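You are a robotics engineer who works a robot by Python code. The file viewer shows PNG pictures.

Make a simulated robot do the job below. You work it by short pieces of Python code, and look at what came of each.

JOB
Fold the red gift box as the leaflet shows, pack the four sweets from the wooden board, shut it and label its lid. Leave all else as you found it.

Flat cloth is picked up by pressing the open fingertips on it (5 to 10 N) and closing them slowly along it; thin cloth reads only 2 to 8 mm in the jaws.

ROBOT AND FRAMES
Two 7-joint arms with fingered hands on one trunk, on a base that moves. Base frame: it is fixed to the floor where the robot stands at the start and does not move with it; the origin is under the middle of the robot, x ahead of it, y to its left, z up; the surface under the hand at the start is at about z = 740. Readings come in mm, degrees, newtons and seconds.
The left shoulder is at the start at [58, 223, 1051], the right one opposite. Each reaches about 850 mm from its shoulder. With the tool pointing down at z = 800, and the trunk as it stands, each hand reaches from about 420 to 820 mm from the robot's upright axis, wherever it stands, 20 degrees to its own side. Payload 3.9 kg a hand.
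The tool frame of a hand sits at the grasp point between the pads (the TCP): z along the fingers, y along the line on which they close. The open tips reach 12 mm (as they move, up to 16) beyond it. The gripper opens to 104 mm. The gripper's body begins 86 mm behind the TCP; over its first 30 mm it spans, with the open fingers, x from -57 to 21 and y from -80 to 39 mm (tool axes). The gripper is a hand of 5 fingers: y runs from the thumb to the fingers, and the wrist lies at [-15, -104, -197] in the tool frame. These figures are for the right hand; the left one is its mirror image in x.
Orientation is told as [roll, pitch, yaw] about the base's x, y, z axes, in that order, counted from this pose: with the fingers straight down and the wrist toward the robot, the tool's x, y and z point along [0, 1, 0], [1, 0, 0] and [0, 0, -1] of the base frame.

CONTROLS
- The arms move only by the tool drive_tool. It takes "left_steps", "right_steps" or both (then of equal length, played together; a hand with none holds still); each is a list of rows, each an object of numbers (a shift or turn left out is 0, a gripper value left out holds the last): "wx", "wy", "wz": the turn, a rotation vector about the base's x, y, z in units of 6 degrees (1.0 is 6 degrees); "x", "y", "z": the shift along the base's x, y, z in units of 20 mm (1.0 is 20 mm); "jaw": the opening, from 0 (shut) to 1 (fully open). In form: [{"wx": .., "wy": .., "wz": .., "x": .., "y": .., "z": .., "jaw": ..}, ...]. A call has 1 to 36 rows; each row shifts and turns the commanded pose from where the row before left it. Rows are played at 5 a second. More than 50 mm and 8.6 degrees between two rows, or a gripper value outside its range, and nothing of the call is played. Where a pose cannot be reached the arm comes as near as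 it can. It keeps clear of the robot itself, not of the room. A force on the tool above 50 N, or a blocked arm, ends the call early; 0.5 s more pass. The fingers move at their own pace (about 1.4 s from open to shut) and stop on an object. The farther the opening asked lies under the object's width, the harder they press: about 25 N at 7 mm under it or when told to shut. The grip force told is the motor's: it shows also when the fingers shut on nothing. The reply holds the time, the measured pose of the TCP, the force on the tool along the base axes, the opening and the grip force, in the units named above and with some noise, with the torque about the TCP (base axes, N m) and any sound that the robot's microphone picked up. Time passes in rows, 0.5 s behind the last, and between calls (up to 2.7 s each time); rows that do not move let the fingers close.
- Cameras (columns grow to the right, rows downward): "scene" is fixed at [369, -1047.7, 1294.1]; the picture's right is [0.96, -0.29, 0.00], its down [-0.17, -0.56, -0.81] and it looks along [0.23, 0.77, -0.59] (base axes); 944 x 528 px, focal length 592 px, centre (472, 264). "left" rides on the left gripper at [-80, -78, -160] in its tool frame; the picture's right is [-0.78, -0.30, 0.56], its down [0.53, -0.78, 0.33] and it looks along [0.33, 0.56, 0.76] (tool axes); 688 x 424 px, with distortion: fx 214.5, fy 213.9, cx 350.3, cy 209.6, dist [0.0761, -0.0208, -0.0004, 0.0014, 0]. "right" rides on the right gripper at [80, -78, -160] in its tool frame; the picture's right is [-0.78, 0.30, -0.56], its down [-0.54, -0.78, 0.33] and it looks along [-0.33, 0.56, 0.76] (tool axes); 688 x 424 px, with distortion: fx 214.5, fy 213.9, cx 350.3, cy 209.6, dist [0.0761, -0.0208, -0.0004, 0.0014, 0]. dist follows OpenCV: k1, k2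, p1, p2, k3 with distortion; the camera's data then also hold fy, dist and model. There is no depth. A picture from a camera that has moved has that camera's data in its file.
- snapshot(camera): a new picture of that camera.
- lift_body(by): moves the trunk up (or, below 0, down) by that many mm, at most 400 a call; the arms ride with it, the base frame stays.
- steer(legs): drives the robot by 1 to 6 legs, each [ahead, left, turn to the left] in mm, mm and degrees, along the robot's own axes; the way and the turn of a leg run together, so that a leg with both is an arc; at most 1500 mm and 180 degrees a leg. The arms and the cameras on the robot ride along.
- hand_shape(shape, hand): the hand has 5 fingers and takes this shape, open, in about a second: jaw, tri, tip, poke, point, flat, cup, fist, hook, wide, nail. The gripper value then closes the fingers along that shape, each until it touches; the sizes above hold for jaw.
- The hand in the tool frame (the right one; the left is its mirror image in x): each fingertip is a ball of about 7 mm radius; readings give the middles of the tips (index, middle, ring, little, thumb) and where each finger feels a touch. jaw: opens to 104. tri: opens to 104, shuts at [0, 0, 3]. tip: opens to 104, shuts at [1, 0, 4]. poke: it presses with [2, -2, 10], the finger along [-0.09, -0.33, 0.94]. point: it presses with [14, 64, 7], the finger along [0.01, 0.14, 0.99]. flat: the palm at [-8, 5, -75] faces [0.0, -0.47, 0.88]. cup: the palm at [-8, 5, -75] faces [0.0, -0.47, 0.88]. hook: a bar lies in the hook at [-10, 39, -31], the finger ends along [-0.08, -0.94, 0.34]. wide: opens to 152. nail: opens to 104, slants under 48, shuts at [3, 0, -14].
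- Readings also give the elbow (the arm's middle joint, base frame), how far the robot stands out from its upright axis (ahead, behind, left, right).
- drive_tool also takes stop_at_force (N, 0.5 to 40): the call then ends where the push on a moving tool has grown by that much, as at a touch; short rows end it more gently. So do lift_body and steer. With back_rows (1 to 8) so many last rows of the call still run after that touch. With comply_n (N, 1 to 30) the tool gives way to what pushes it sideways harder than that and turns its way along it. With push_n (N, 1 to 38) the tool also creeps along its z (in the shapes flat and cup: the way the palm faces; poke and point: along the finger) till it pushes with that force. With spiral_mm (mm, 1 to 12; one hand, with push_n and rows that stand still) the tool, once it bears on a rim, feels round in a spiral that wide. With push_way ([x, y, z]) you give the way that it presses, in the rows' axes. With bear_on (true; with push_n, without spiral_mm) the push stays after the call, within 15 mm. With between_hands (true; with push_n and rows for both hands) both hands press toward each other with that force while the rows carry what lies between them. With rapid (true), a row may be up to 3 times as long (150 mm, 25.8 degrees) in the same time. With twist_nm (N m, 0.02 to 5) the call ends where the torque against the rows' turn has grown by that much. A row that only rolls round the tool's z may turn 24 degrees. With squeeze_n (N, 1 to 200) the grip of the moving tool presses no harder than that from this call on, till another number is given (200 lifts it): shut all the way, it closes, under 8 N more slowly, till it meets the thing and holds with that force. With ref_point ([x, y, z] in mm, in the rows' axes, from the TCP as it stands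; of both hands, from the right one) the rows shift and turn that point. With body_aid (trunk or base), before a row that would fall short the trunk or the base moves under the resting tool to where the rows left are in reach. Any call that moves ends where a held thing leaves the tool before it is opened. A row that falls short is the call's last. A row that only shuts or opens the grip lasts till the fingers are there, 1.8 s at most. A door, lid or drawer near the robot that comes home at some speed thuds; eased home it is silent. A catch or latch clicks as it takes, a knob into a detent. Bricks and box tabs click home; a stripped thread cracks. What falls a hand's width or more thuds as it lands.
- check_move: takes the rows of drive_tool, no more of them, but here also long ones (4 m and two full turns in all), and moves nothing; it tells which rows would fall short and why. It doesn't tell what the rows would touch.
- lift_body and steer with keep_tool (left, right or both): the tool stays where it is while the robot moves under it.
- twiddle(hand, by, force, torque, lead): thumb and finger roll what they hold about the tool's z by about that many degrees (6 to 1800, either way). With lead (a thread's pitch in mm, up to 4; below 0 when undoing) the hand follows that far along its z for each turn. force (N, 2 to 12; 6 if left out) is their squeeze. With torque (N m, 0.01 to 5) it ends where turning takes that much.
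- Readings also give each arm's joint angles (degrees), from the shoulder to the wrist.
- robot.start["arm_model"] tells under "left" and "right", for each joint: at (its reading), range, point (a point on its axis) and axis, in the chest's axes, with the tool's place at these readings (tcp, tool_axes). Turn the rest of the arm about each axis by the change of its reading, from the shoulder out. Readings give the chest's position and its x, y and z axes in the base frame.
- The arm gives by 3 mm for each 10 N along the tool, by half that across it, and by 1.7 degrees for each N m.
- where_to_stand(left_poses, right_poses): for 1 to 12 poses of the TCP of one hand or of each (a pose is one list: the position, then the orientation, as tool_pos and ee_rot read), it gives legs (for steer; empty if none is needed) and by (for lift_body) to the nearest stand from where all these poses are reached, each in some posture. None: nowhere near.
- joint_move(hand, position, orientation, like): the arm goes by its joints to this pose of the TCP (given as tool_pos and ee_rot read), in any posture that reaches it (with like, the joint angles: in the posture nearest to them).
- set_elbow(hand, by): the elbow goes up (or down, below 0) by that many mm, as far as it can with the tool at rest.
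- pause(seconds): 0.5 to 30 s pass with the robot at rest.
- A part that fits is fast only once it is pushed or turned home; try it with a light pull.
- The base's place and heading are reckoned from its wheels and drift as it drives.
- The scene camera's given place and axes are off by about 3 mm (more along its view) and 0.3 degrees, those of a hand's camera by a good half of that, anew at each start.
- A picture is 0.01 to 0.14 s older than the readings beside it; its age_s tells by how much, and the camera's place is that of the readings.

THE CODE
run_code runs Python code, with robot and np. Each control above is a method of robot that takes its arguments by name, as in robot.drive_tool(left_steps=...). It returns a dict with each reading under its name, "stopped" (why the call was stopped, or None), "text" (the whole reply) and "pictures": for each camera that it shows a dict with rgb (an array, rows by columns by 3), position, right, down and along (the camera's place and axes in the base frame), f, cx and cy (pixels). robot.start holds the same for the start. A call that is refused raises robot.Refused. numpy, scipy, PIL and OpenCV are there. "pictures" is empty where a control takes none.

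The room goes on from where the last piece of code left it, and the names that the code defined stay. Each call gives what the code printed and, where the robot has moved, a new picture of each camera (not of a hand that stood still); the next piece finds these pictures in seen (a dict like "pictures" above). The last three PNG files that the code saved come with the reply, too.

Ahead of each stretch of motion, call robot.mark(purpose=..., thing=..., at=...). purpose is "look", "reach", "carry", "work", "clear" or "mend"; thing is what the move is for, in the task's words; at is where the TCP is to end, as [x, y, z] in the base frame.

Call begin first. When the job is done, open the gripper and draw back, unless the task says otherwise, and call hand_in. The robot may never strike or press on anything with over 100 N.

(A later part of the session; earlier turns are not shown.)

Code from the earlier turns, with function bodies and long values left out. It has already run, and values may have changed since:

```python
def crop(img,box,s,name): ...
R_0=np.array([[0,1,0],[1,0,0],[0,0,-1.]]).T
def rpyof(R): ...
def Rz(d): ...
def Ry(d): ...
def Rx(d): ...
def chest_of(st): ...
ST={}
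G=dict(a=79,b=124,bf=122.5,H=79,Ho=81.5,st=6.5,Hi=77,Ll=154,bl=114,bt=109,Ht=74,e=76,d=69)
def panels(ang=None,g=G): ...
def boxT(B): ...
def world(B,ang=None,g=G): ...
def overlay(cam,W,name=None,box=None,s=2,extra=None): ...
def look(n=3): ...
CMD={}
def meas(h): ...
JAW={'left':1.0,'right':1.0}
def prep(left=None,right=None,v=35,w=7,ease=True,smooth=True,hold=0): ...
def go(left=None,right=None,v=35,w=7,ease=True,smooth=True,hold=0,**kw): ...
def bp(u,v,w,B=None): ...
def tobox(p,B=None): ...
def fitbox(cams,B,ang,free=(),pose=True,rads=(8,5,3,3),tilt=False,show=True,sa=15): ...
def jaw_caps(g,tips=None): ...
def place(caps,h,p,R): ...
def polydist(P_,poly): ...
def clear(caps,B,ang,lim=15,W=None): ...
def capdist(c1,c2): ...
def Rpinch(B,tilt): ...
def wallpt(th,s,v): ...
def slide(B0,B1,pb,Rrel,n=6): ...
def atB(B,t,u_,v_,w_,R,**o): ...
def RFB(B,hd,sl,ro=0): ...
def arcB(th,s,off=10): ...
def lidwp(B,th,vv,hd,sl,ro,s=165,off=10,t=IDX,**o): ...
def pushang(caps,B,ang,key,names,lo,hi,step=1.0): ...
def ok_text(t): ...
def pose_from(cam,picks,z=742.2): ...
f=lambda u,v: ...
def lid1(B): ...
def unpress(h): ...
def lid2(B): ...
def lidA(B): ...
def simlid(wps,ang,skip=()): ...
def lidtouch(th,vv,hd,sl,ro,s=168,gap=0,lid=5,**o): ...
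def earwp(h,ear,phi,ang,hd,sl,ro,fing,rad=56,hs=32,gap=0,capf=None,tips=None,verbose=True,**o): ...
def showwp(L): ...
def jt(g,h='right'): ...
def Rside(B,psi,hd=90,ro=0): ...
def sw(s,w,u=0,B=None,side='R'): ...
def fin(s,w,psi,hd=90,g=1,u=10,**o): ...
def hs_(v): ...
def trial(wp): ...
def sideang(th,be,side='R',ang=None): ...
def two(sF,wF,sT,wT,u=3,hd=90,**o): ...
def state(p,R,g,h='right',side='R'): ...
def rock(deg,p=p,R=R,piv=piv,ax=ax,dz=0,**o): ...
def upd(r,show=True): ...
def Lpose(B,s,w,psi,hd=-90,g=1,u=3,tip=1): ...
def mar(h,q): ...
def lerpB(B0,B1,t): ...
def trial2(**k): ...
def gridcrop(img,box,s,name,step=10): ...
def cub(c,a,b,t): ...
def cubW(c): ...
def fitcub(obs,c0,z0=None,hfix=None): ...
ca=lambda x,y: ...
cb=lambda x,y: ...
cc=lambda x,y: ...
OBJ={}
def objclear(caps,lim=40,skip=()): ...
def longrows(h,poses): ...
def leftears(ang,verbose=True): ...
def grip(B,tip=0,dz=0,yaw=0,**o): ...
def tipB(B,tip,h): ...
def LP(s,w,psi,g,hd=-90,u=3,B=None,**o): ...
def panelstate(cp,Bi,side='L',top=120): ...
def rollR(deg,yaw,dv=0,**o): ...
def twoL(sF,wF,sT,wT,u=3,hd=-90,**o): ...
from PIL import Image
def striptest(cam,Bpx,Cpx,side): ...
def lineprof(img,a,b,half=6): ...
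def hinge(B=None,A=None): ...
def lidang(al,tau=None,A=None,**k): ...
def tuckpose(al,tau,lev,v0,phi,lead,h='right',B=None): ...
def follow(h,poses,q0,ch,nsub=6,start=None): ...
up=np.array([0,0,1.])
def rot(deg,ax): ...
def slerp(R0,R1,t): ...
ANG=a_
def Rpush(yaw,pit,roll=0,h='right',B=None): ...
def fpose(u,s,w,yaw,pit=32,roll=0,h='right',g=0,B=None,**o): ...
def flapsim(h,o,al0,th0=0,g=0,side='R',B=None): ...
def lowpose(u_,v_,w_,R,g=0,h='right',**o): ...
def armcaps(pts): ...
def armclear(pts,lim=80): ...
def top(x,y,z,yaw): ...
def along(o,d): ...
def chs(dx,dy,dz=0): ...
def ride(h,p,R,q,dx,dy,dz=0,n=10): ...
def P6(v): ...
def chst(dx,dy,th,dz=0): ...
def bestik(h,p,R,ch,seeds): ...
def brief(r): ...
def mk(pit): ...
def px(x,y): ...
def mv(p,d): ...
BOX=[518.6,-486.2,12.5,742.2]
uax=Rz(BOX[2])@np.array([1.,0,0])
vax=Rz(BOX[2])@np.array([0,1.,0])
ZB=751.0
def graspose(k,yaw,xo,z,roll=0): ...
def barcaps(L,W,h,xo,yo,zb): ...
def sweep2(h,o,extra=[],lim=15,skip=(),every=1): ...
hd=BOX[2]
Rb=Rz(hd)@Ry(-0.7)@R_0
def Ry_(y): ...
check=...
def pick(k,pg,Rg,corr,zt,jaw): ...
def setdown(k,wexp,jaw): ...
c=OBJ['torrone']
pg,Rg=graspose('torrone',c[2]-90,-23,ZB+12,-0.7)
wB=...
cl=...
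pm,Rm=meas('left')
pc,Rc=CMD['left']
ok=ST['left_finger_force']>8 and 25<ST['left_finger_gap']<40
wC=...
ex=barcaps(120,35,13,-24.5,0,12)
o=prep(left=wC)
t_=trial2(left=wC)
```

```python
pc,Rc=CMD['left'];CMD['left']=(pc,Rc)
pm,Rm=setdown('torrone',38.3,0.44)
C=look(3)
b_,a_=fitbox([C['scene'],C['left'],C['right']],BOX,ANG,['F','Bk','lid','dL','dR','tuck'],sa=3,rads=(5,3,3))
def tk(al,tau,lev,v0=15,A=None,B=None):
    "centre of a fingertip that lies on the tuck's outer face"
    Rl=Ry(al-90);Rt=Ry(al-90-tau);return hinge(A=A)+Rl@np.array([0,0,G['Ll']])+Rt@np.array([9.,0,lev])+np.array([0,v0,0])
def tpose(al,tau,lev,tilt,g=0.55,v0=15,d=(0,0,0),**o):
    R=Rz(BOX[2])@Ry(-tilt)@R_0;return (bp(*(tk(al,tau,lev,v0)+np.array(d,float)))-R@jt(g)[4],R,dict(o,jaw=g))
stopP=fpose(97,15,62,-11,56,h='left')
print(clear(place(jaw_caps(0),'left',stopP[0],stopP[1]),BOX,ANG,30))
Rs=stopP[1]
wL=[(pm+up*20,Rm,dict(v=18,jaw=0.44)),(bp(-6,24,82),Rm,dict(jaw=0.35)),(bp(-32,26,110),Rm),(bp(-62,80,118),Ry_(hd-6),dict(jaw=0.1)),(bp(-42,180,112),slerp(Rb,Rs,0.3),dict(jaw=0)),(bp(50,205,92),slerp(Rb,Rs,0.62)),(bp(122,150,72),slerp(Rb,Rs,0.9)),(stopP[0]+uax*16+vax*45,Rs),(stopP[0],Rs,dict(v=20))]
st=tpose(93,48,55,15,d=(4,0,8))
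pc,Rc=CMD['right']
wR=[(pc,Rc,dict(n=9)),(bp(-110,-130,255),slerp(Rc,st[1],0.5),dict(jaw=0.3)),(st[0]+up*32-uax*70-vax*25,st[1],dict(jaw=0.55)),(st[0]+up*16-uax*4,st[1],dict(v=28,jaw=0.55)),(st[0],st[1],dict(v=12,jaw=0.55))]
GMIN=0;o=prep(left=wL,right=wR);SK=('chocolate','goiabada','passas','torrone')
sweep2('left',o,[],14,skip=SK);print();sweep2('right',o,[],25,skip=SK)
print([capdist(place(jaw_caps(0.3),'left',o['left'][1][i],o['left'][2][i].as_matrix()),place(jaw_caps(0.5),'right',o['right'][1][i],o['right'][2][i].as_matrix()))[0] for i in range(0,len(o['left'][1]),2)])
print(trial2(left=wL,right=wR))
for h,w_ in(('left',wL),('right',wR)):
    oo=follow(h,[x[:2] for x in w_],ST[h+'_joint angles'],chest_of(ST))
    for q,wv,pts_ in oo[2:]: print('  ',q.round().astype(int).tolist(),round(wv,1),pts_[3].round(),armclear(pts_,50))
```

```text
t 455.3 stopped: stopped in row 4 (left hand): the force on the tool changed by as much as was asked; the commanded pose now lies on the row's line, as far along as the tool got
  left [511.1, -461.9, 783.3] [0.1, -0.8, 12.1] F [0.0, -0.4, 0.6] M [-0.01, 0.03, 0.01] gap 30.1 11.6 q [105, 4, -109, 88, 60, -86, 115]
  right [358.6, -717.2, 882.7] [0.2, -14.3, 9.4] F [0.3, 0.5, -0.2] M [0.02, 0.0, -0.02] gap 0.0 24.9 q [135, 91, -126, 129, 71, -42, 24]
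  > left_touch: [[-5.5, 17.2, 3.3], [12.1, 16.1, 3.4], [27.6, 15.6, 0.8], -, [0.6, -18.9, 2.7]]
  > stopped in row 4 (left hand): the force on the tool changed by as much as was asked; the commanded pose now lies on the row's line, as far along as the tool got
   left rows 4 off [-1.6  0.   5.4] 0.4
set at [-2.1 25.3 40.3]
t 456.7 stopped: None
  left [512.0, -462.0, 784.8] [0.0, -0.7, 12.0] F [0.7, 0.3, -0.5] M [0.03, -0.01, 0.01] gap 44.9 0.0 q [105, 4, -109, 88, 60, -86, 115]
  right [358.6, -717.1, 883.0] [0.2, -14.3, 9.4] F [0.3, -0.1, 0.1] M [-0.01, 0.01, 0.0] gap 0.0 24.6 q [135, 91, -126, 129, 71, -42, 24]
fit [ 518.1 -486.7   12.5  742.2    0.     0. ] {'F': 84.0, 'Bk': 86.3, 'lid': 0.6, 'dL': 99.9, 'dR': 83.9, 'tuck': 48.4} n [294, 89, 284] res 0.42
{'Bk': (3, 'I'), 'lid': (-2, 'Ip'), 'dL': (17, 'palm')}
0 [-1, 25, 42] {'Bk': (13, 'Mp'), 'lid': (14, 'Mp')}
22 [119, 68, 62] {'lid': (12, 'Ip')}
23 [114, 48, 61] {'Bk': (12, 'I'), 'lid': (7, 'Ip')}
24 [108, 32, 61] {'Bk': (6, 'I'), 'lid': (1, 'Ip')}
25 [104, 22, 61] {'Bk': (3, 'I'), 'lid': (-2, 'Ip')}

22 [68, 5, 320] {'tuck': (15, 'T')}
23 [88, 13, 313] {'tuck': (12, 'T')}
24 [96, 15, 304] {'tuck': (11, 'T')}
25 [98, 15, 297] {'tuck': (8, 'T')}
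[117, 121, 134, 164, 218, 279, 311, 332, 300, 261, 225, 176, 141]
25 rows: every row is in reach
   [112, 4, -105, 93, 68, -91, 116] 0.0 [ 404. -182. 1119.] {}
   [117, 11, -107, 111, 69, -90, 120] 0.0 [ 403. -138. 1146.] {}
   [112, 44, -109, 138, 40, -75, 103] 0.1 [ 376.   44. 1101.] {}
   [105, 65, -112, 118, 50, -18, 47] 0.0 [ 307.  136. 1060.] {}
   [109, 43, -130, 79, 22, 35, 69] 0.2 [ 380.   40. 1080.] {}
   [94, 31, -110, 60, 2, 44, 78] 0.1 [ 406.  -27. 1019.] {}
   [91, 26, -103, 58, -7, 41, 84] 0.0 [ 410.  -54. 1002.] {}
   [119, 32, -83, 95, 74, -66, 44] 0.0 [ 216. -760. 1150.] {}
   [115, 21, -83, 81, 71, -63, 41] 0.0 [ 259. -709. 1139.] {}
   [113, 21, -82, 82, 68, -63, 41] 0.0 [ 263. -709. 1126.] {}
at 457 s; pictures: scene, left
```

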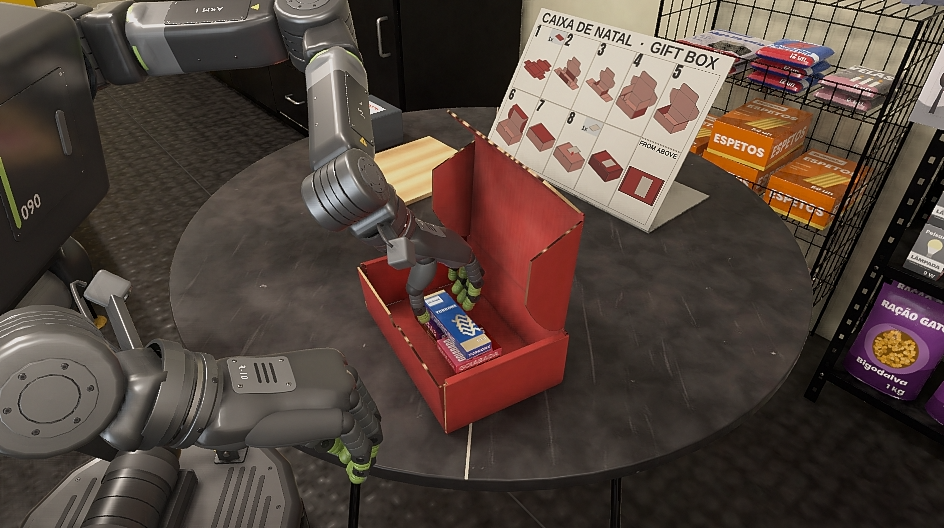

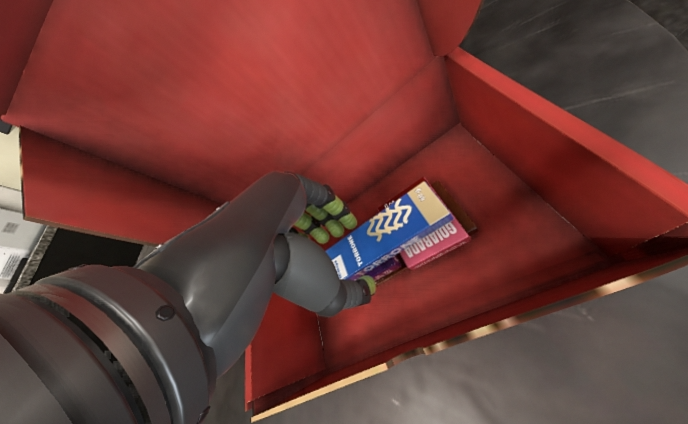

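```python
BOX=[518.3,-486.5,12.5,742.2];ANG.update(F=84.3,Bk=86,lid=0.9,dL=100,dR=83.5,tuck=48.4)
Rs=rot(9,vax)@Rpush(-9,54,0,'left');ps=bp(97.5,15,62)-Rs@jt(0,'left')[0]
print(clear(place(jaw_caps(0),'left',ps,Rs),BOX,ANG,30),[tobox(ps+Rs@t).round(1) for t in jt(0,'left')])
wL=[(pm+up*20,Rm,dict(v=18,jaw=0.44)),(bp(-6,24,82),Rm,dict(jaw=0.35)),(bp(-32,26,110),Rm),(bp(-62,80,118),Ry_(hd-6),dict(jaw=0.1)),(bp(-42,180,112),slerp(Rb,Rs,0.3),dict(jaw=0)),(bp(50,200,92),slerp(Rb,Rs,0.62)),(bp(120,145,72),slerp(Rb,Rs,0.9)),(ps+uax*14+vax*45,Rs),(ps,Rs,dict(v=20))]
st=tpose(93,48.4,55,15,d=(3,0,5))
wR=[(pc,Rc,dict(n=9)),(bp(-110,-130,255),slerp(Rc,st[1],0.5),dict(jaw=0.3)),(st[0]+up*36-uax*70-vax*25,st[1],dict(jaw=0.55)),(st[0]+up*19-uax*4,st[1],dict(v=28,jaw=0.55)),(st[0],st[1],dict(v=12,jaw=0.55))]
o=prep(left=wL,right=wR);sweep2('left',o,[],12,skip=SK);sweep2('right',o,[],15,skip=SK)
t_=trial2(left=wL,right=wR);print(t_)
if 'every row' in t_:
    robot.mark(purpose='reach',thing="lid of the red gift box",at=[float(x) for x in st[0]])
    r=go(left=wL,right=wR);print(ST['left_elbow'],ST['right_elbow'])
    C=look(3)
    b_,a_=fitbox([C['scene'],C['left'],C['right']],BOX,ANG,['F','Bk','lid','dL','dR','tuck'],sa=3,rads=(5,3,3))
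    for h,j in(('left',0),('right',4)):
        p_,R_=meas(h);print(h,tobox(p_+R_@np.array(ST[h+'_fingertips'][j])).round(1))
    print(tk(93,48.4,55))
```

```text
{'Bk': (5, 'I'), 'lid': (5, 'Ip'), 'dL': (24, 'Tb')} [array([97.5, 15. , 62. ]), array([114.1,  12.3,  59.4]), array([130.5,  11.4,  60.6]), array([147.7,  14.4,  68.9]), array([104.1,  26.6,  52.9])]
24 [108, 32, 60] {'Bk': (8, 'I'), 'lid': (9, 'Ip')}
25 [104, 22, 60] {'Bk': (5, 'I'), 'lid': (5, 'Ip')}
22 [71, 7, 318] {'tuck': (13, 'T')}
23 [89, 13, 310] {'tuck': (11, 'T')}
24 [95, 15, 301] {'tuck': (8, 'T')}
25 [97, 15, 294] {'tuck': (4, 'T')}
25 rows: every row is in reach
t 462.9 stopped: None
  left [615.7, -443.8, 799.5] [-11.1, -36.8, -79.6] F [-0.3, 0.5, 0.5] M [-0.03, -0.01, -0.01] gap 0.2 12.4 q [96, 23, -121, 55, 23, 45, 75]
  right [607.3, -454.0, 1035.8] [0.2, -14.9, 12.3] F [0.7, 0.4, -0.3] M [0.0, 0.0, -0.01] gap 57.0 0.0 q [130, 20, -108, 84, 83, -46, 48]
   left rows 25 off [ 0.2 -1.4 -3.5] 0.3
   right rows 25 off [-2.3 -3.1 -1.1] 0.3
[415.9, -70.5, 1029.3] [234.2, -697.9, 1206.3]
fit [ 517.8 -484.2   12.8  742.2    0.     0. ] {'F': 85.5, 'Bk': 84.3, 'lid': 4.0, 'dL': 101.7, 'dR': 81.3, 'tuck': 46.8} n [324, 70, 160] res 0.86
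left [97.2 16.2 56.2]
right [ 58.7  12.6 281. ]
[ 59.08587488  15.         277.06616044]
at 463 s; pictures: scene, right, left
```

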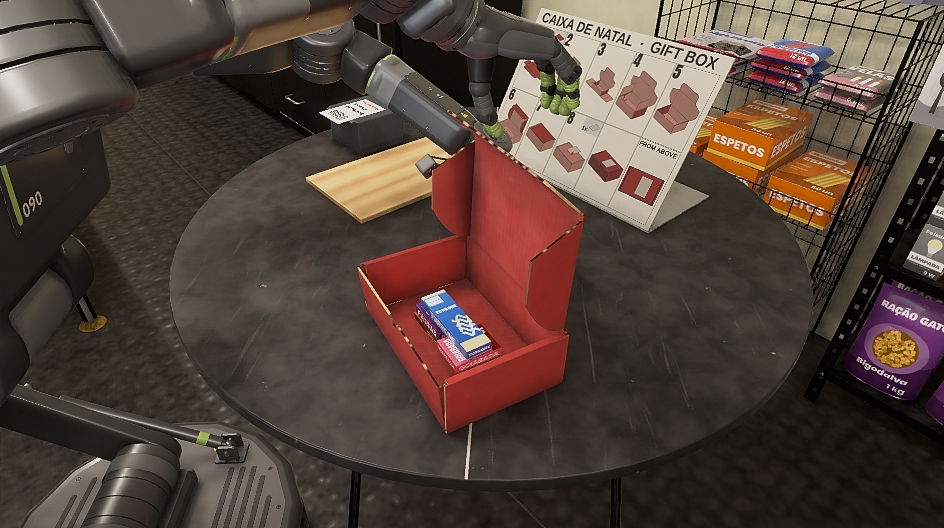

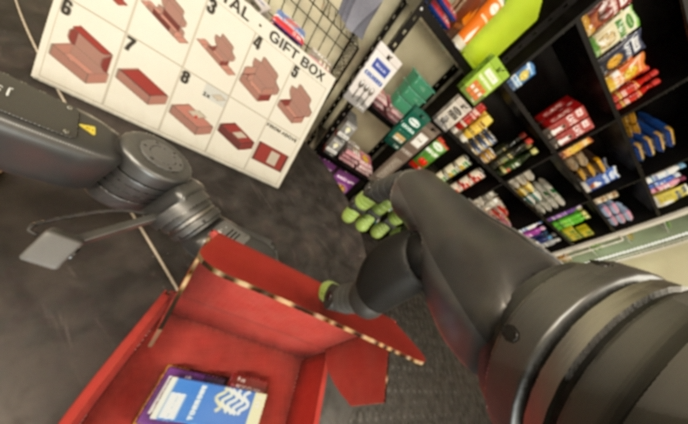

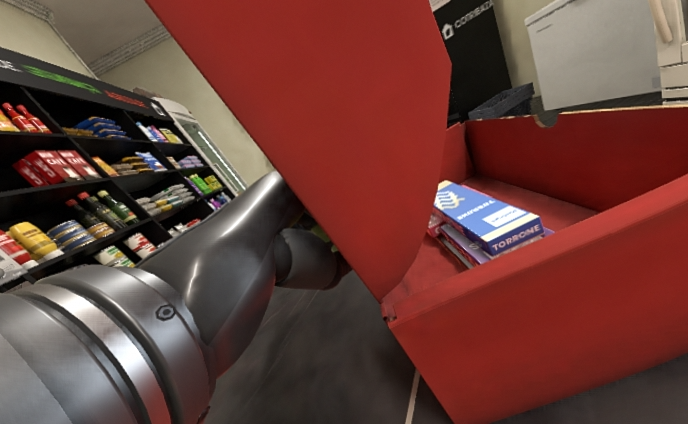

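```python
D=(2.5,2.5,1)
wR=[tpose(a,t,l,ti,d=D,v=10) for a,t,l,ti in[(92,52,55,15),(88,70,55,15),(80,80,54,15),(72,83,53,16),(62,85,52,16)]]
t_=trial2(right=wR);print(t_)
robot.mark(purpose='work',thing="lid of the red gift box",at=[float(x) for x in wR[-1][0]])
r=go(right=wR,stop_at_force=10)
C=look(3)
b_,a_=fitbox([C['scene']],BOX,lidang(62,85,dR=89),['Bk','lid','dR','tuck'],sa=8,rads=(10,6,4,3))
overlay(C['scene'],world(b_,a_),'c1.png')
p_,R_=meas('right');th=p_+R_@np.array(ST['right_fingertips'][4]);print(tobox(th).round(1),tk(62,85,52).round(1),ST.get('right_touch'))
_,fr=panels(a_);Rf_,tf=fr['tuck'];Rb_,t_=boxT(b_);print('thumb on tuck',(Rf_.T@(Rb_.T@(th-t_)-tf)).round(1),'al',180-a_['Bk']-a_['lid'])
```

```text
14 rows: every row is in reach
t 468.5 stopped: None
  left [617.0, -443.1, 799.6] [-11.4, -36.7, -79.6] F [0.4, 0.0, -1.3] M [-0.02, 0.04, 0.0] gap 0.2 12.0 q [97, 22, -121, 55, 23, 45, 76]
  right [511.5, -472.8, 957.8] [0.2, -15.6, 12.6] F [-0.8, -0.4, 3.0] M [0.0, 0.12, -0.01] gap 57.7 0.2 q [131, 33, -114, 113, 60, -46, 73]
  > right_touch: [-, -, -, -, [2.5, -41.7, 10.8]]
   right rows 14 off [-0.1 -2.7 -0.8] 0.5
fit [ 518.5 -487.6   12.5  742.2    0.     0. ] {'Bk': 89.5, 'lid': 23.6, 'dR': 89.0, 'tuck': 91.2} n [322] res 0.1
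c1.png box (331, 129, 593, 459) scale 3.333
[-40.1  13.1 202. ] [-40.   15.  202.2] [None, None, None, None, [2.5, -41.7, 10.8]]
thumb on tuck [60.7 14.2 -7.6] al 66.90047054785586
at 468 s; pictures: scene, right, c1.png
```

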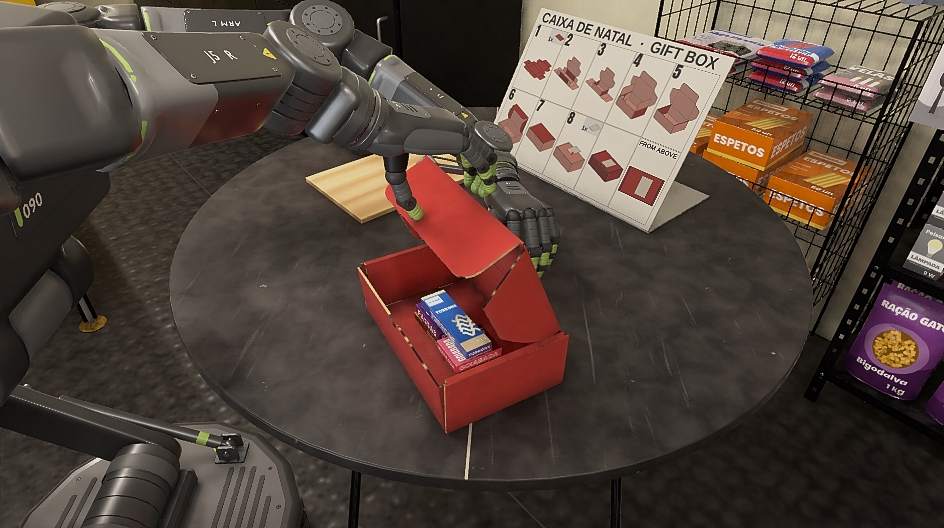

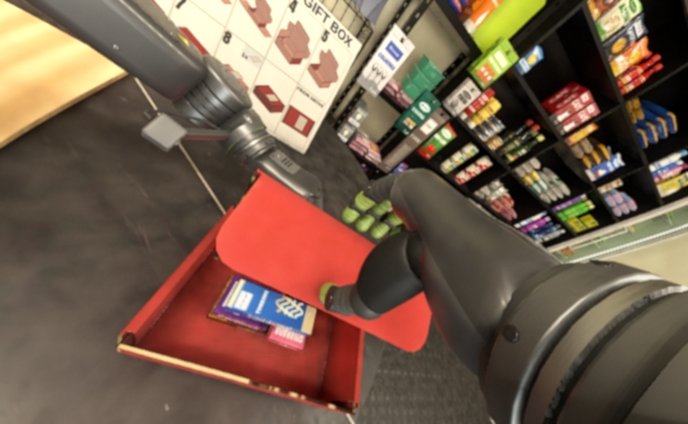

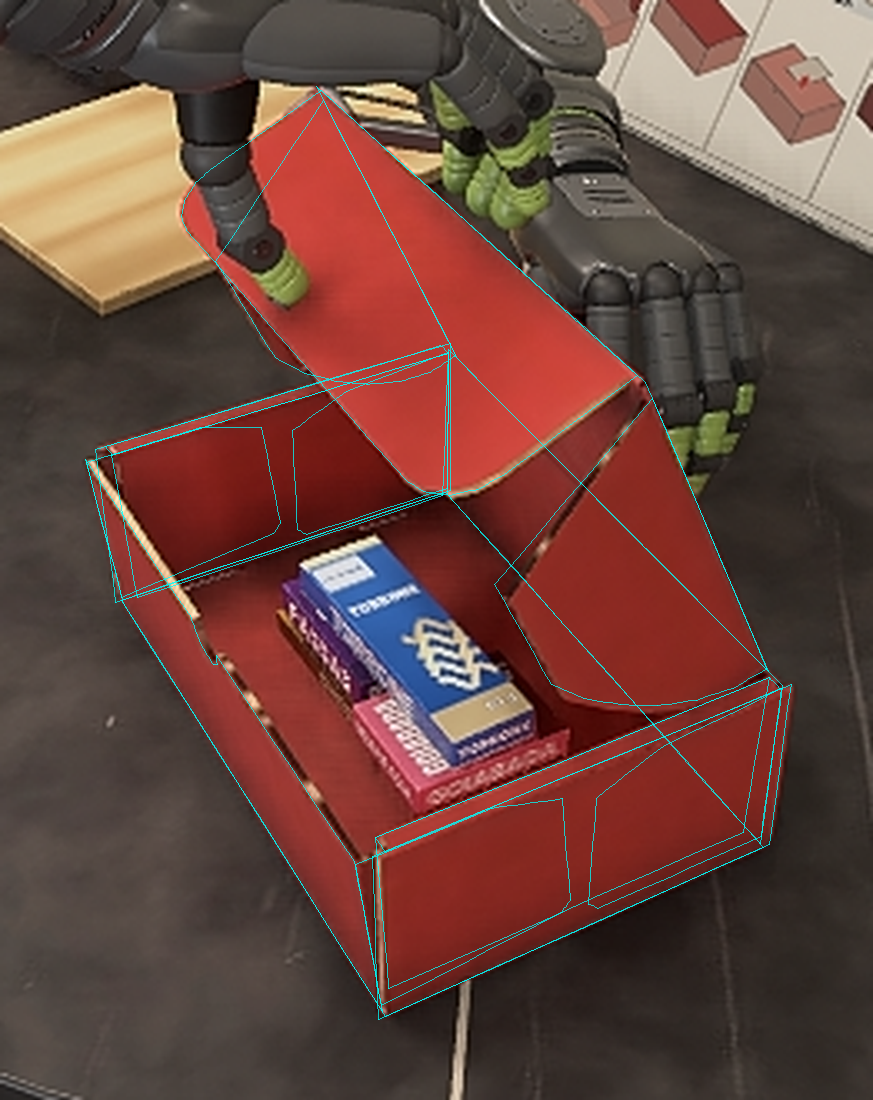

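```python
C=look(8)
b_,a_=fitbox([C['scene']],b_,dict(a_,dR=83),['Bk','lid','dR','tuck'],sa=4,rads=(4,3,3))
W=world(b_,a_);print(np.array([tobox(q,b_) for q in W['dR']]).round(1));print(np.array([tobox(q,b_) for q in W['sR']]).round(1))
crop(C['scene']['rgb'],(490,305,580,365),14,'c1.png');overlay(C['scene'],{k:W[k] for k in('dR','sR')},'c2.png',box=(490,305,580,365),s=14)
overlay(C['left'],{k:W[k] for k in('dL','sL','dR','sR','lid','tuck','F')},'c3.png',box=(200,0,688,424),s=2.5)
```

```text
fit [ 518.5 -487.6   12.5  742.2    0.     0. ] {'Bk': 89.5, 'lid': 23.6, 'dR': 83.0, 'tuck': 91.4} n [321] res 0.05
[[  78.2 -112.5   80. ]
 [  64.2 -114.2   77.3]
 [  48.3 -115.9   79.2]
 [  32.1 -117.5   84.3]
 [  17.  -118.8   91.9]
 [   2.  -120.1  101.8]
 [ -10.7 -120.9  113.8]
 [ -32.3 -120.9  164.4]
 [  21.3 -112.5  213.4]]
[[ -76.5 -122.9   79.6]
 [ -76.5 -116.2   79.6]
 [  76.5 -116.2   79.6]
 [  76.5 -122.9   79.6]]
c2.png box (490, 305, 580, 365) scale 14
c3.png box (200, 0, 688, 424) scale 2.5
at 468 s; pictures: c1.png, c2.png, c3.png
```

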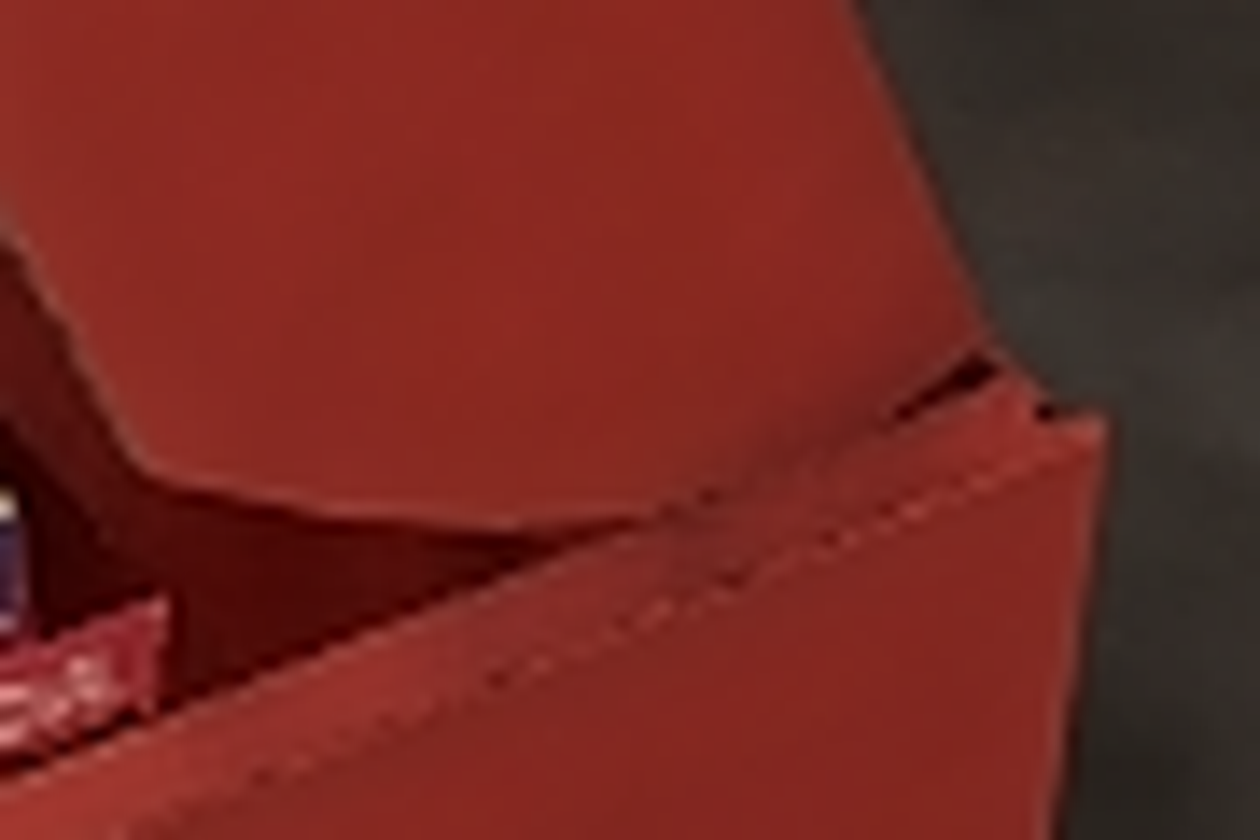

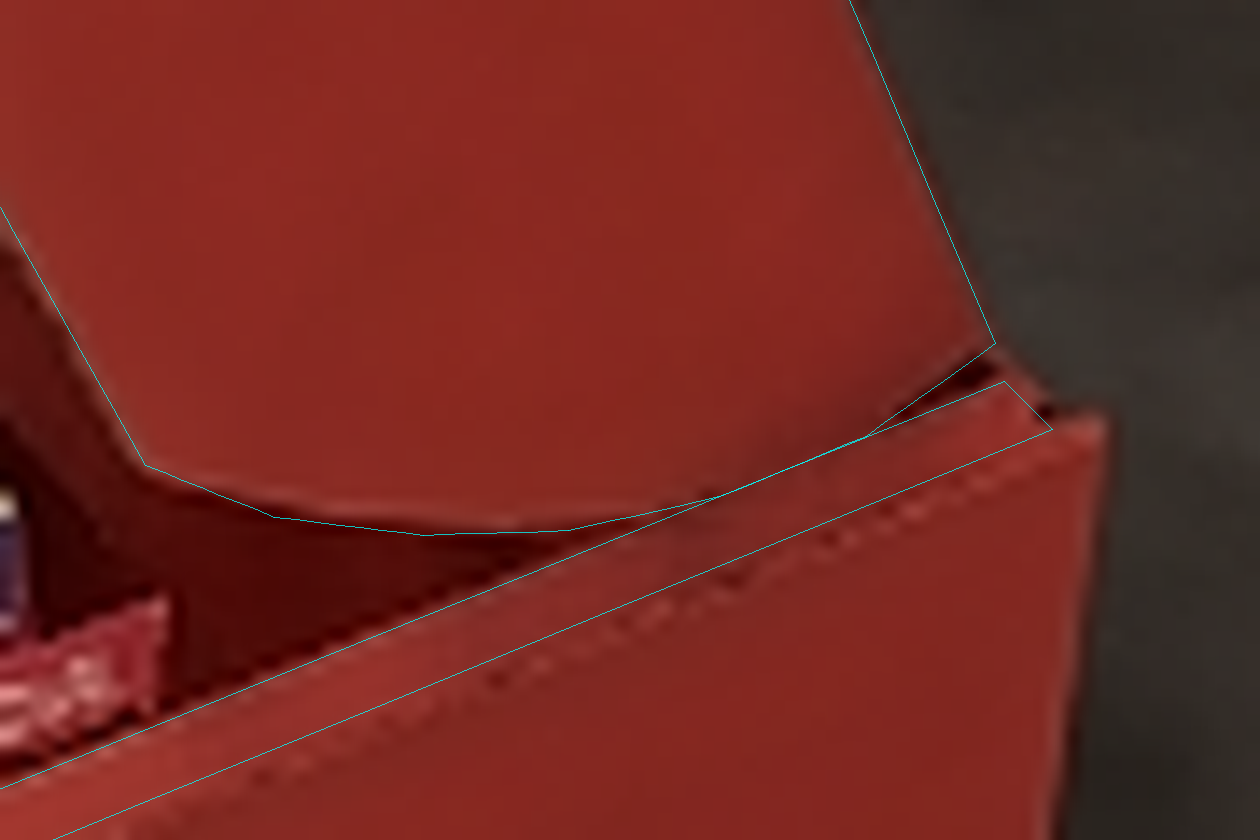

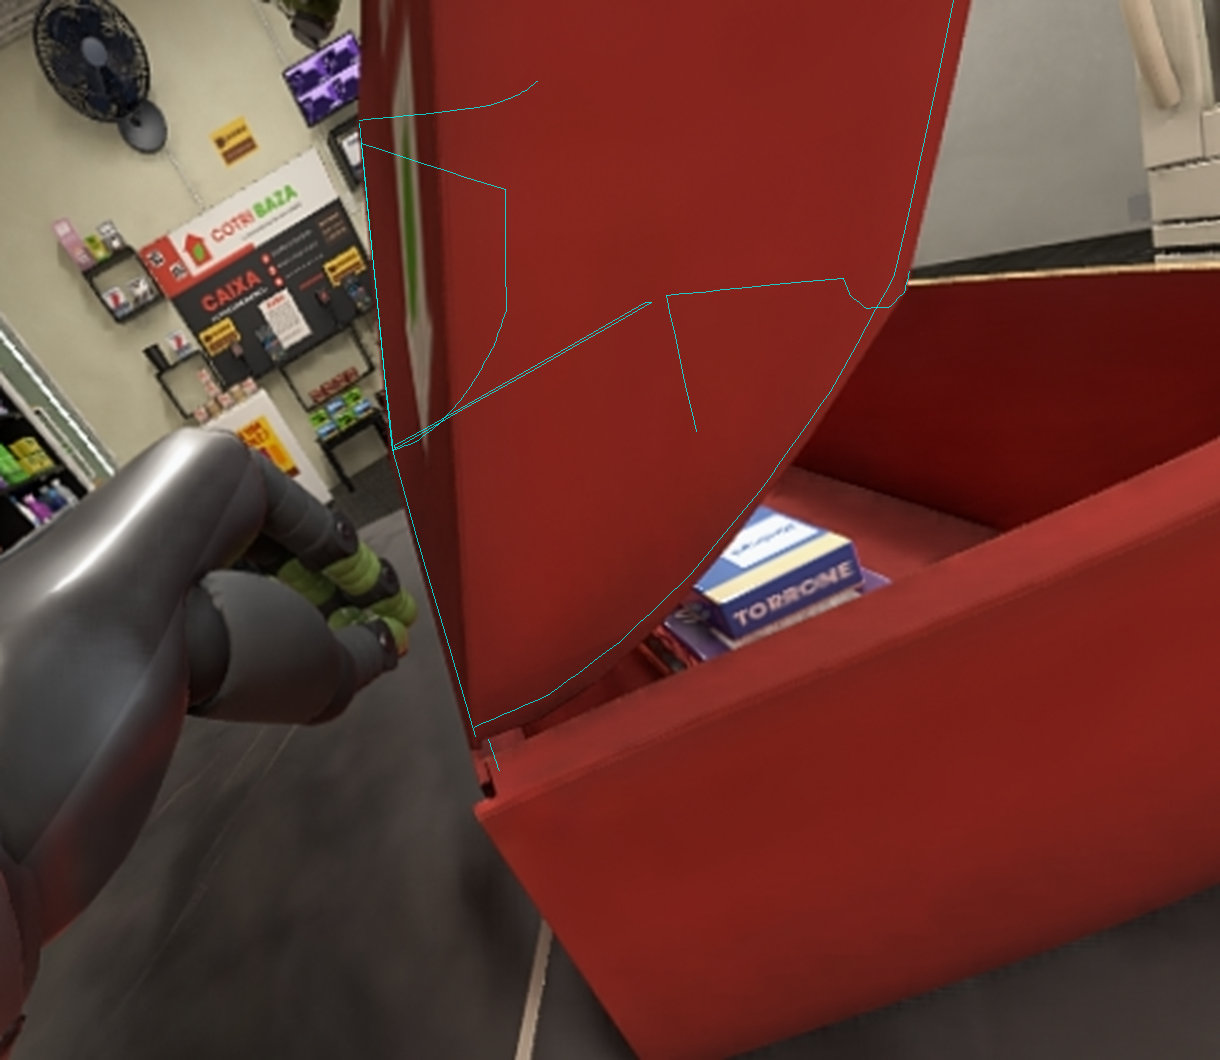

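```python
BOX=[518.4,-487.0,12.5,742.2];ANG.update(Bk=89)
def cpose(al,tau,lev,d,Bk=88,v0=15,D=(1.5,2.5,1),off=7.8,**o):
    A=dict(ANG,Bk=Bk);Rl=Ry(al-90);Rt=Ry(al-90-tau);cr=hinge(A=A)+Rl@np.array([0,0,G['Ll']])
    Tp=cr+Rt@np.array([off,0,lev]);Fp=cr+Rl@np.array([off,0,-d]);e=(Fp-Tp)[[0,2]];g=float(np.clip((np.linalg.norm(e)-15)/104,0,1))
    t=jt(g);ee=(t[1]-t[4])[1:];tilt=np.degrees(np.arctan2(e[1],e[0])+np.arctan2(ee[1],ee[0]))
    R=Rz(BOX[2])@Ry(-tilt)@R_0;return (bp(*(Tp+np.array([0,v0,0])+D))-R@t[4],R,dict(o,jaw=g))
wR=[cpose(63,91,59,10,89,v=8),cpose(56,91,57,16,88.5,v=8),cpose(48,92,55,22,88,v=8)]
for x in wR: print(tobox(x[0]).round(1),rpyof(x[1]).round(1),x[2])
print(tobox(CMD['right'][0]).round(1),JAW)
pl,Rl=CMD['left'];wL=[(pl-uax*6+up*2,Rl,dict(n=3)),(pl-uax*6+up*2,Rl,dict(n=3))]
t_=trial2(right=wR,left=wL);print(t_)
robot.mark(purpose='work',thing="lid of the red gift box",at=[float(x) for x in wR[-1][0]])
r=go(right=wR,left=wL,stop_at_force=8)
def report(al,tau):
    global C,b_,a_
    C=look(4)
    b_,a_=fitbox([C['scene']],BOX,lidang(al,tau,dR=87),['Bk','lid','dR','tuck','F'],sa=6,rads=(10,6,4,3))
    overlay(C['scene'],world(b_,a_),'c1.png')
    p_,R_=meas('right');_,fr=panels(a_);Rb_,t_=boxT(b_);tp=[Rb_.T@(p_+R_@np.array(t)-t_) for t in ST['right_fingertips']]
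    print('al',round(180-a_['Bk']-a_['lid'],1),'thumb on tuck',(fr['tuck'][0].T@(tp[4]-fr['tuck'][1])).round(1),'middle on lid',(fr['lid'][0].T@(tp[1]-fr['lid'][1])).round(1))
    P_=panels(a_)[0];print('tuck tip',P_['tuck'][5].round(1),'front top',P_['F'][1].round(1))
report(48,92)
```

```text
[-11.3  17.5 206.8] [  0.  -14.2  12.5] {'v': 8, 'jaw': 0.5191921552507351}
[-22.6  17.5 192.7] [  0.  -15.9  12.5] {'v': 8, 'jaw': 0.5174584029130247}
[-33.5  17.5 175.1] [ -0.  -19.4  12.5] {'v': 8, 'jaw': 0.5185293149574962}
[ -3.   18.  215.6] {'left': 0.0, 'right': 0.55}
8 rows: every row is in reach
t 470.2 stopped: stopped in row 5 (right hand): the force on the tool changed by as much as was asked; the commanded pose now lies on the row's line, as far along as the tool got
  left [611.6, -444.5, 802.3] [-11.4, -36.7, -79.6] F [0.4, 0.0, -0.4] M [0.03, -0.02, -0.02] gap 0.2 12.4 q [97, 23, -121, 57, 23, 44, 75]
  right [500.6, -474.9, 949.6] [-0.1, -15.2, 12.6] F [1.0, 1.0, 4.0] M [0.0, 0.1, 0.06] gap 46.9 9.9 q [130, 35, -114, 116, 58, -47, 75]
  > right_touch: [[5.4, 28.2, 5.6], [-11.0, 28.7, 5.0], -, -, [3.6, -26.4, 10.8]]
  > stopped in row 5 (right hand): the force on the tool changed by as much as was asked; the commanded pose now lies on the row's line, as far along as the tool got
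   left rows 8 off [ 1.9 -0.8 -2.7] 0.3
   right rows 8 off [18.7  2.3 31.5] 4.2
fit [ 518.5 -487.6   12.5  742.2    0.     0. ] {'Bk': 84.6, 'lid': 42.6, 'dR': 87.0, 'tuck': 94.0, 'F': 84.3} n [225] res 0.17
c1.png box (331, 148, 595, 459) scale 3.537
al 52.8 thumb on tuck [ 23.3  17.1 -17.5] middle on lid [146.6   5.2 -27.9]
tuck tip [-62.1 -85.  153.8] front top [-86.1 120.8  78.6]
at 471 s; pictures: scene, right, left, c1.png
```

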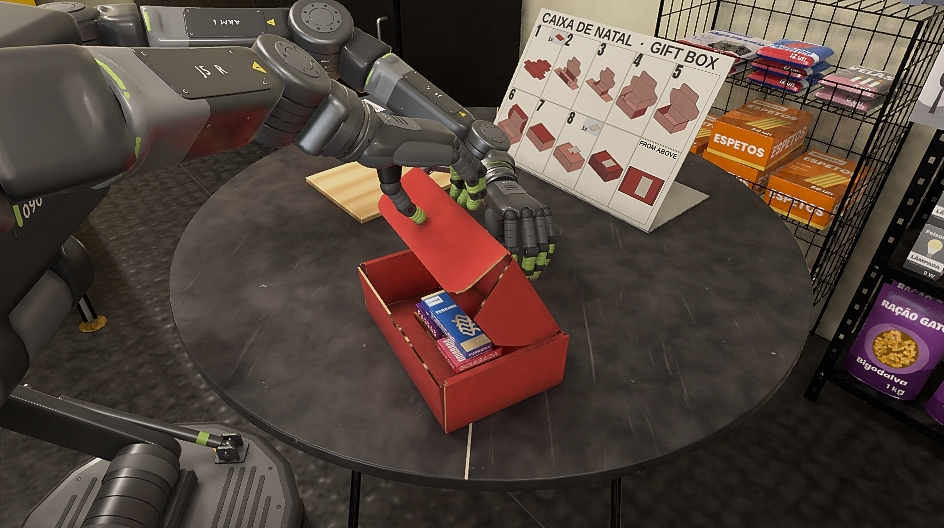

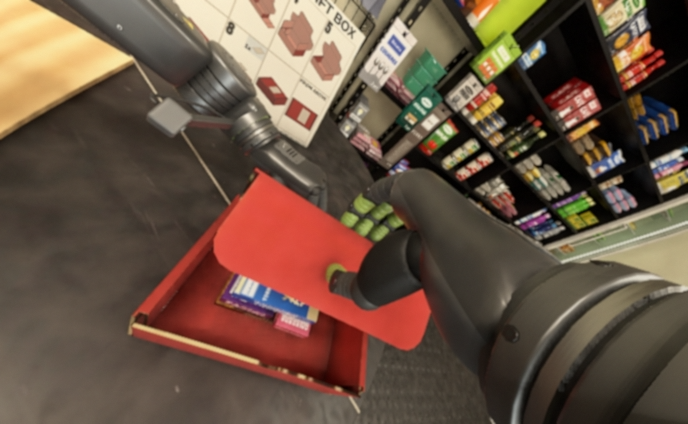

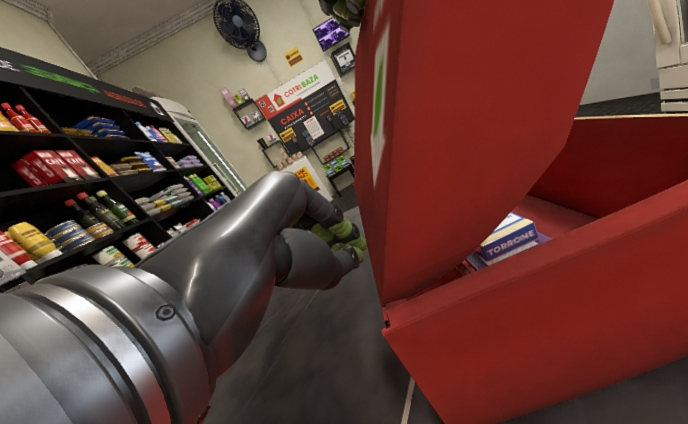

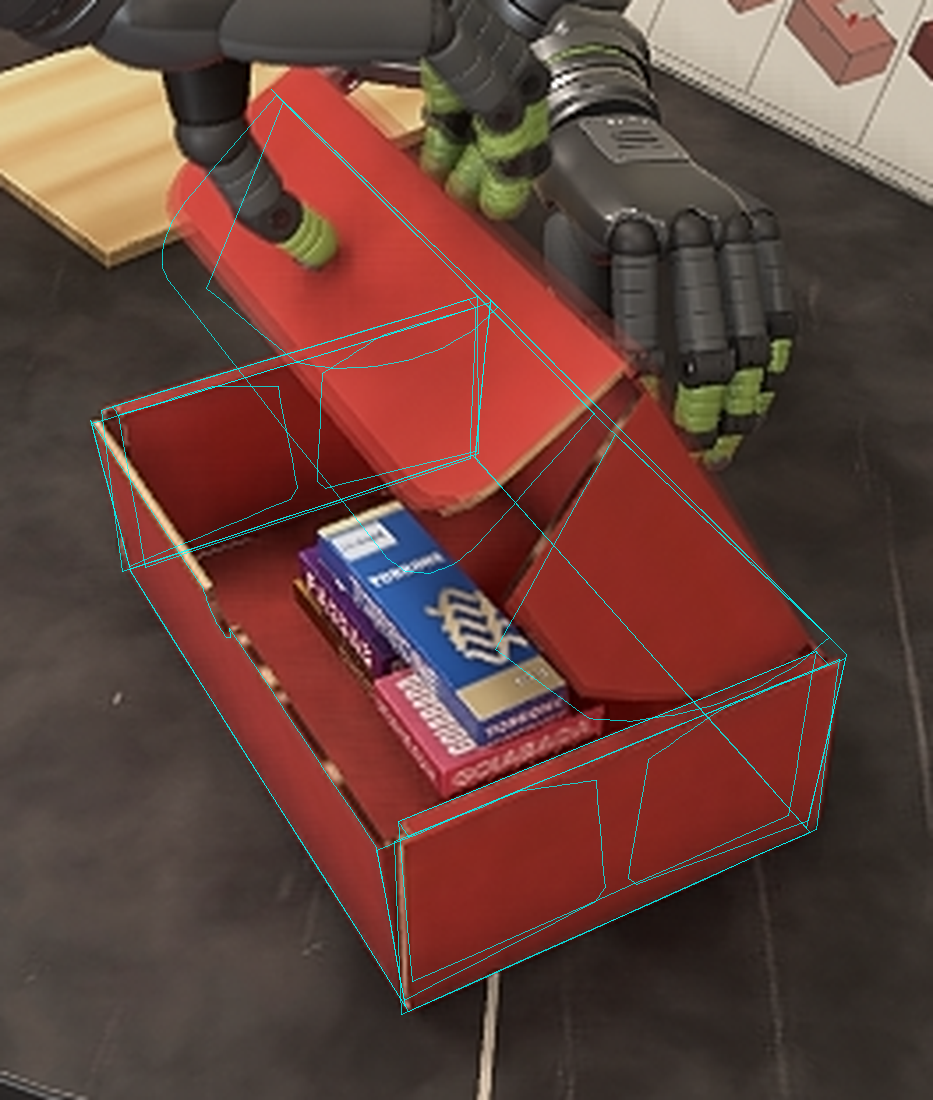

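```python
C=look(4)
b_,a_=fitbox([C['scene']],BOX,lidang(62,90,dR=87),['Bk','lid','dR','tuck','F'],sa=6,rads=(8,6,4,3))
print(180-a_['Bk']-a_['lid'])
overlay(C['scene'],world(b_,a_),'c1.png')
im=Image.fromarray(C['right']['rgb']).resize((1376,848),Image.LANCZOS);im.save('r.png')
im=Image.fromarray(C['left']['rgb']).resize((1376,848),Image.LANCZOS);im.save('l.png')
```

```text
fit [ 518.5 -487.7   12.6  742.2    0.     0. ] {'Bk': 89.3, 'lid': 30.1, 'dR': 87.0, 'tuck': 90.8, 'F': 84.6} n [324] res 0.15
60.56360106080679
c1.png box (331, 137, 593, 459) scale 3.416
at 471 s; pictures: c1.png, r.png, l.png
```

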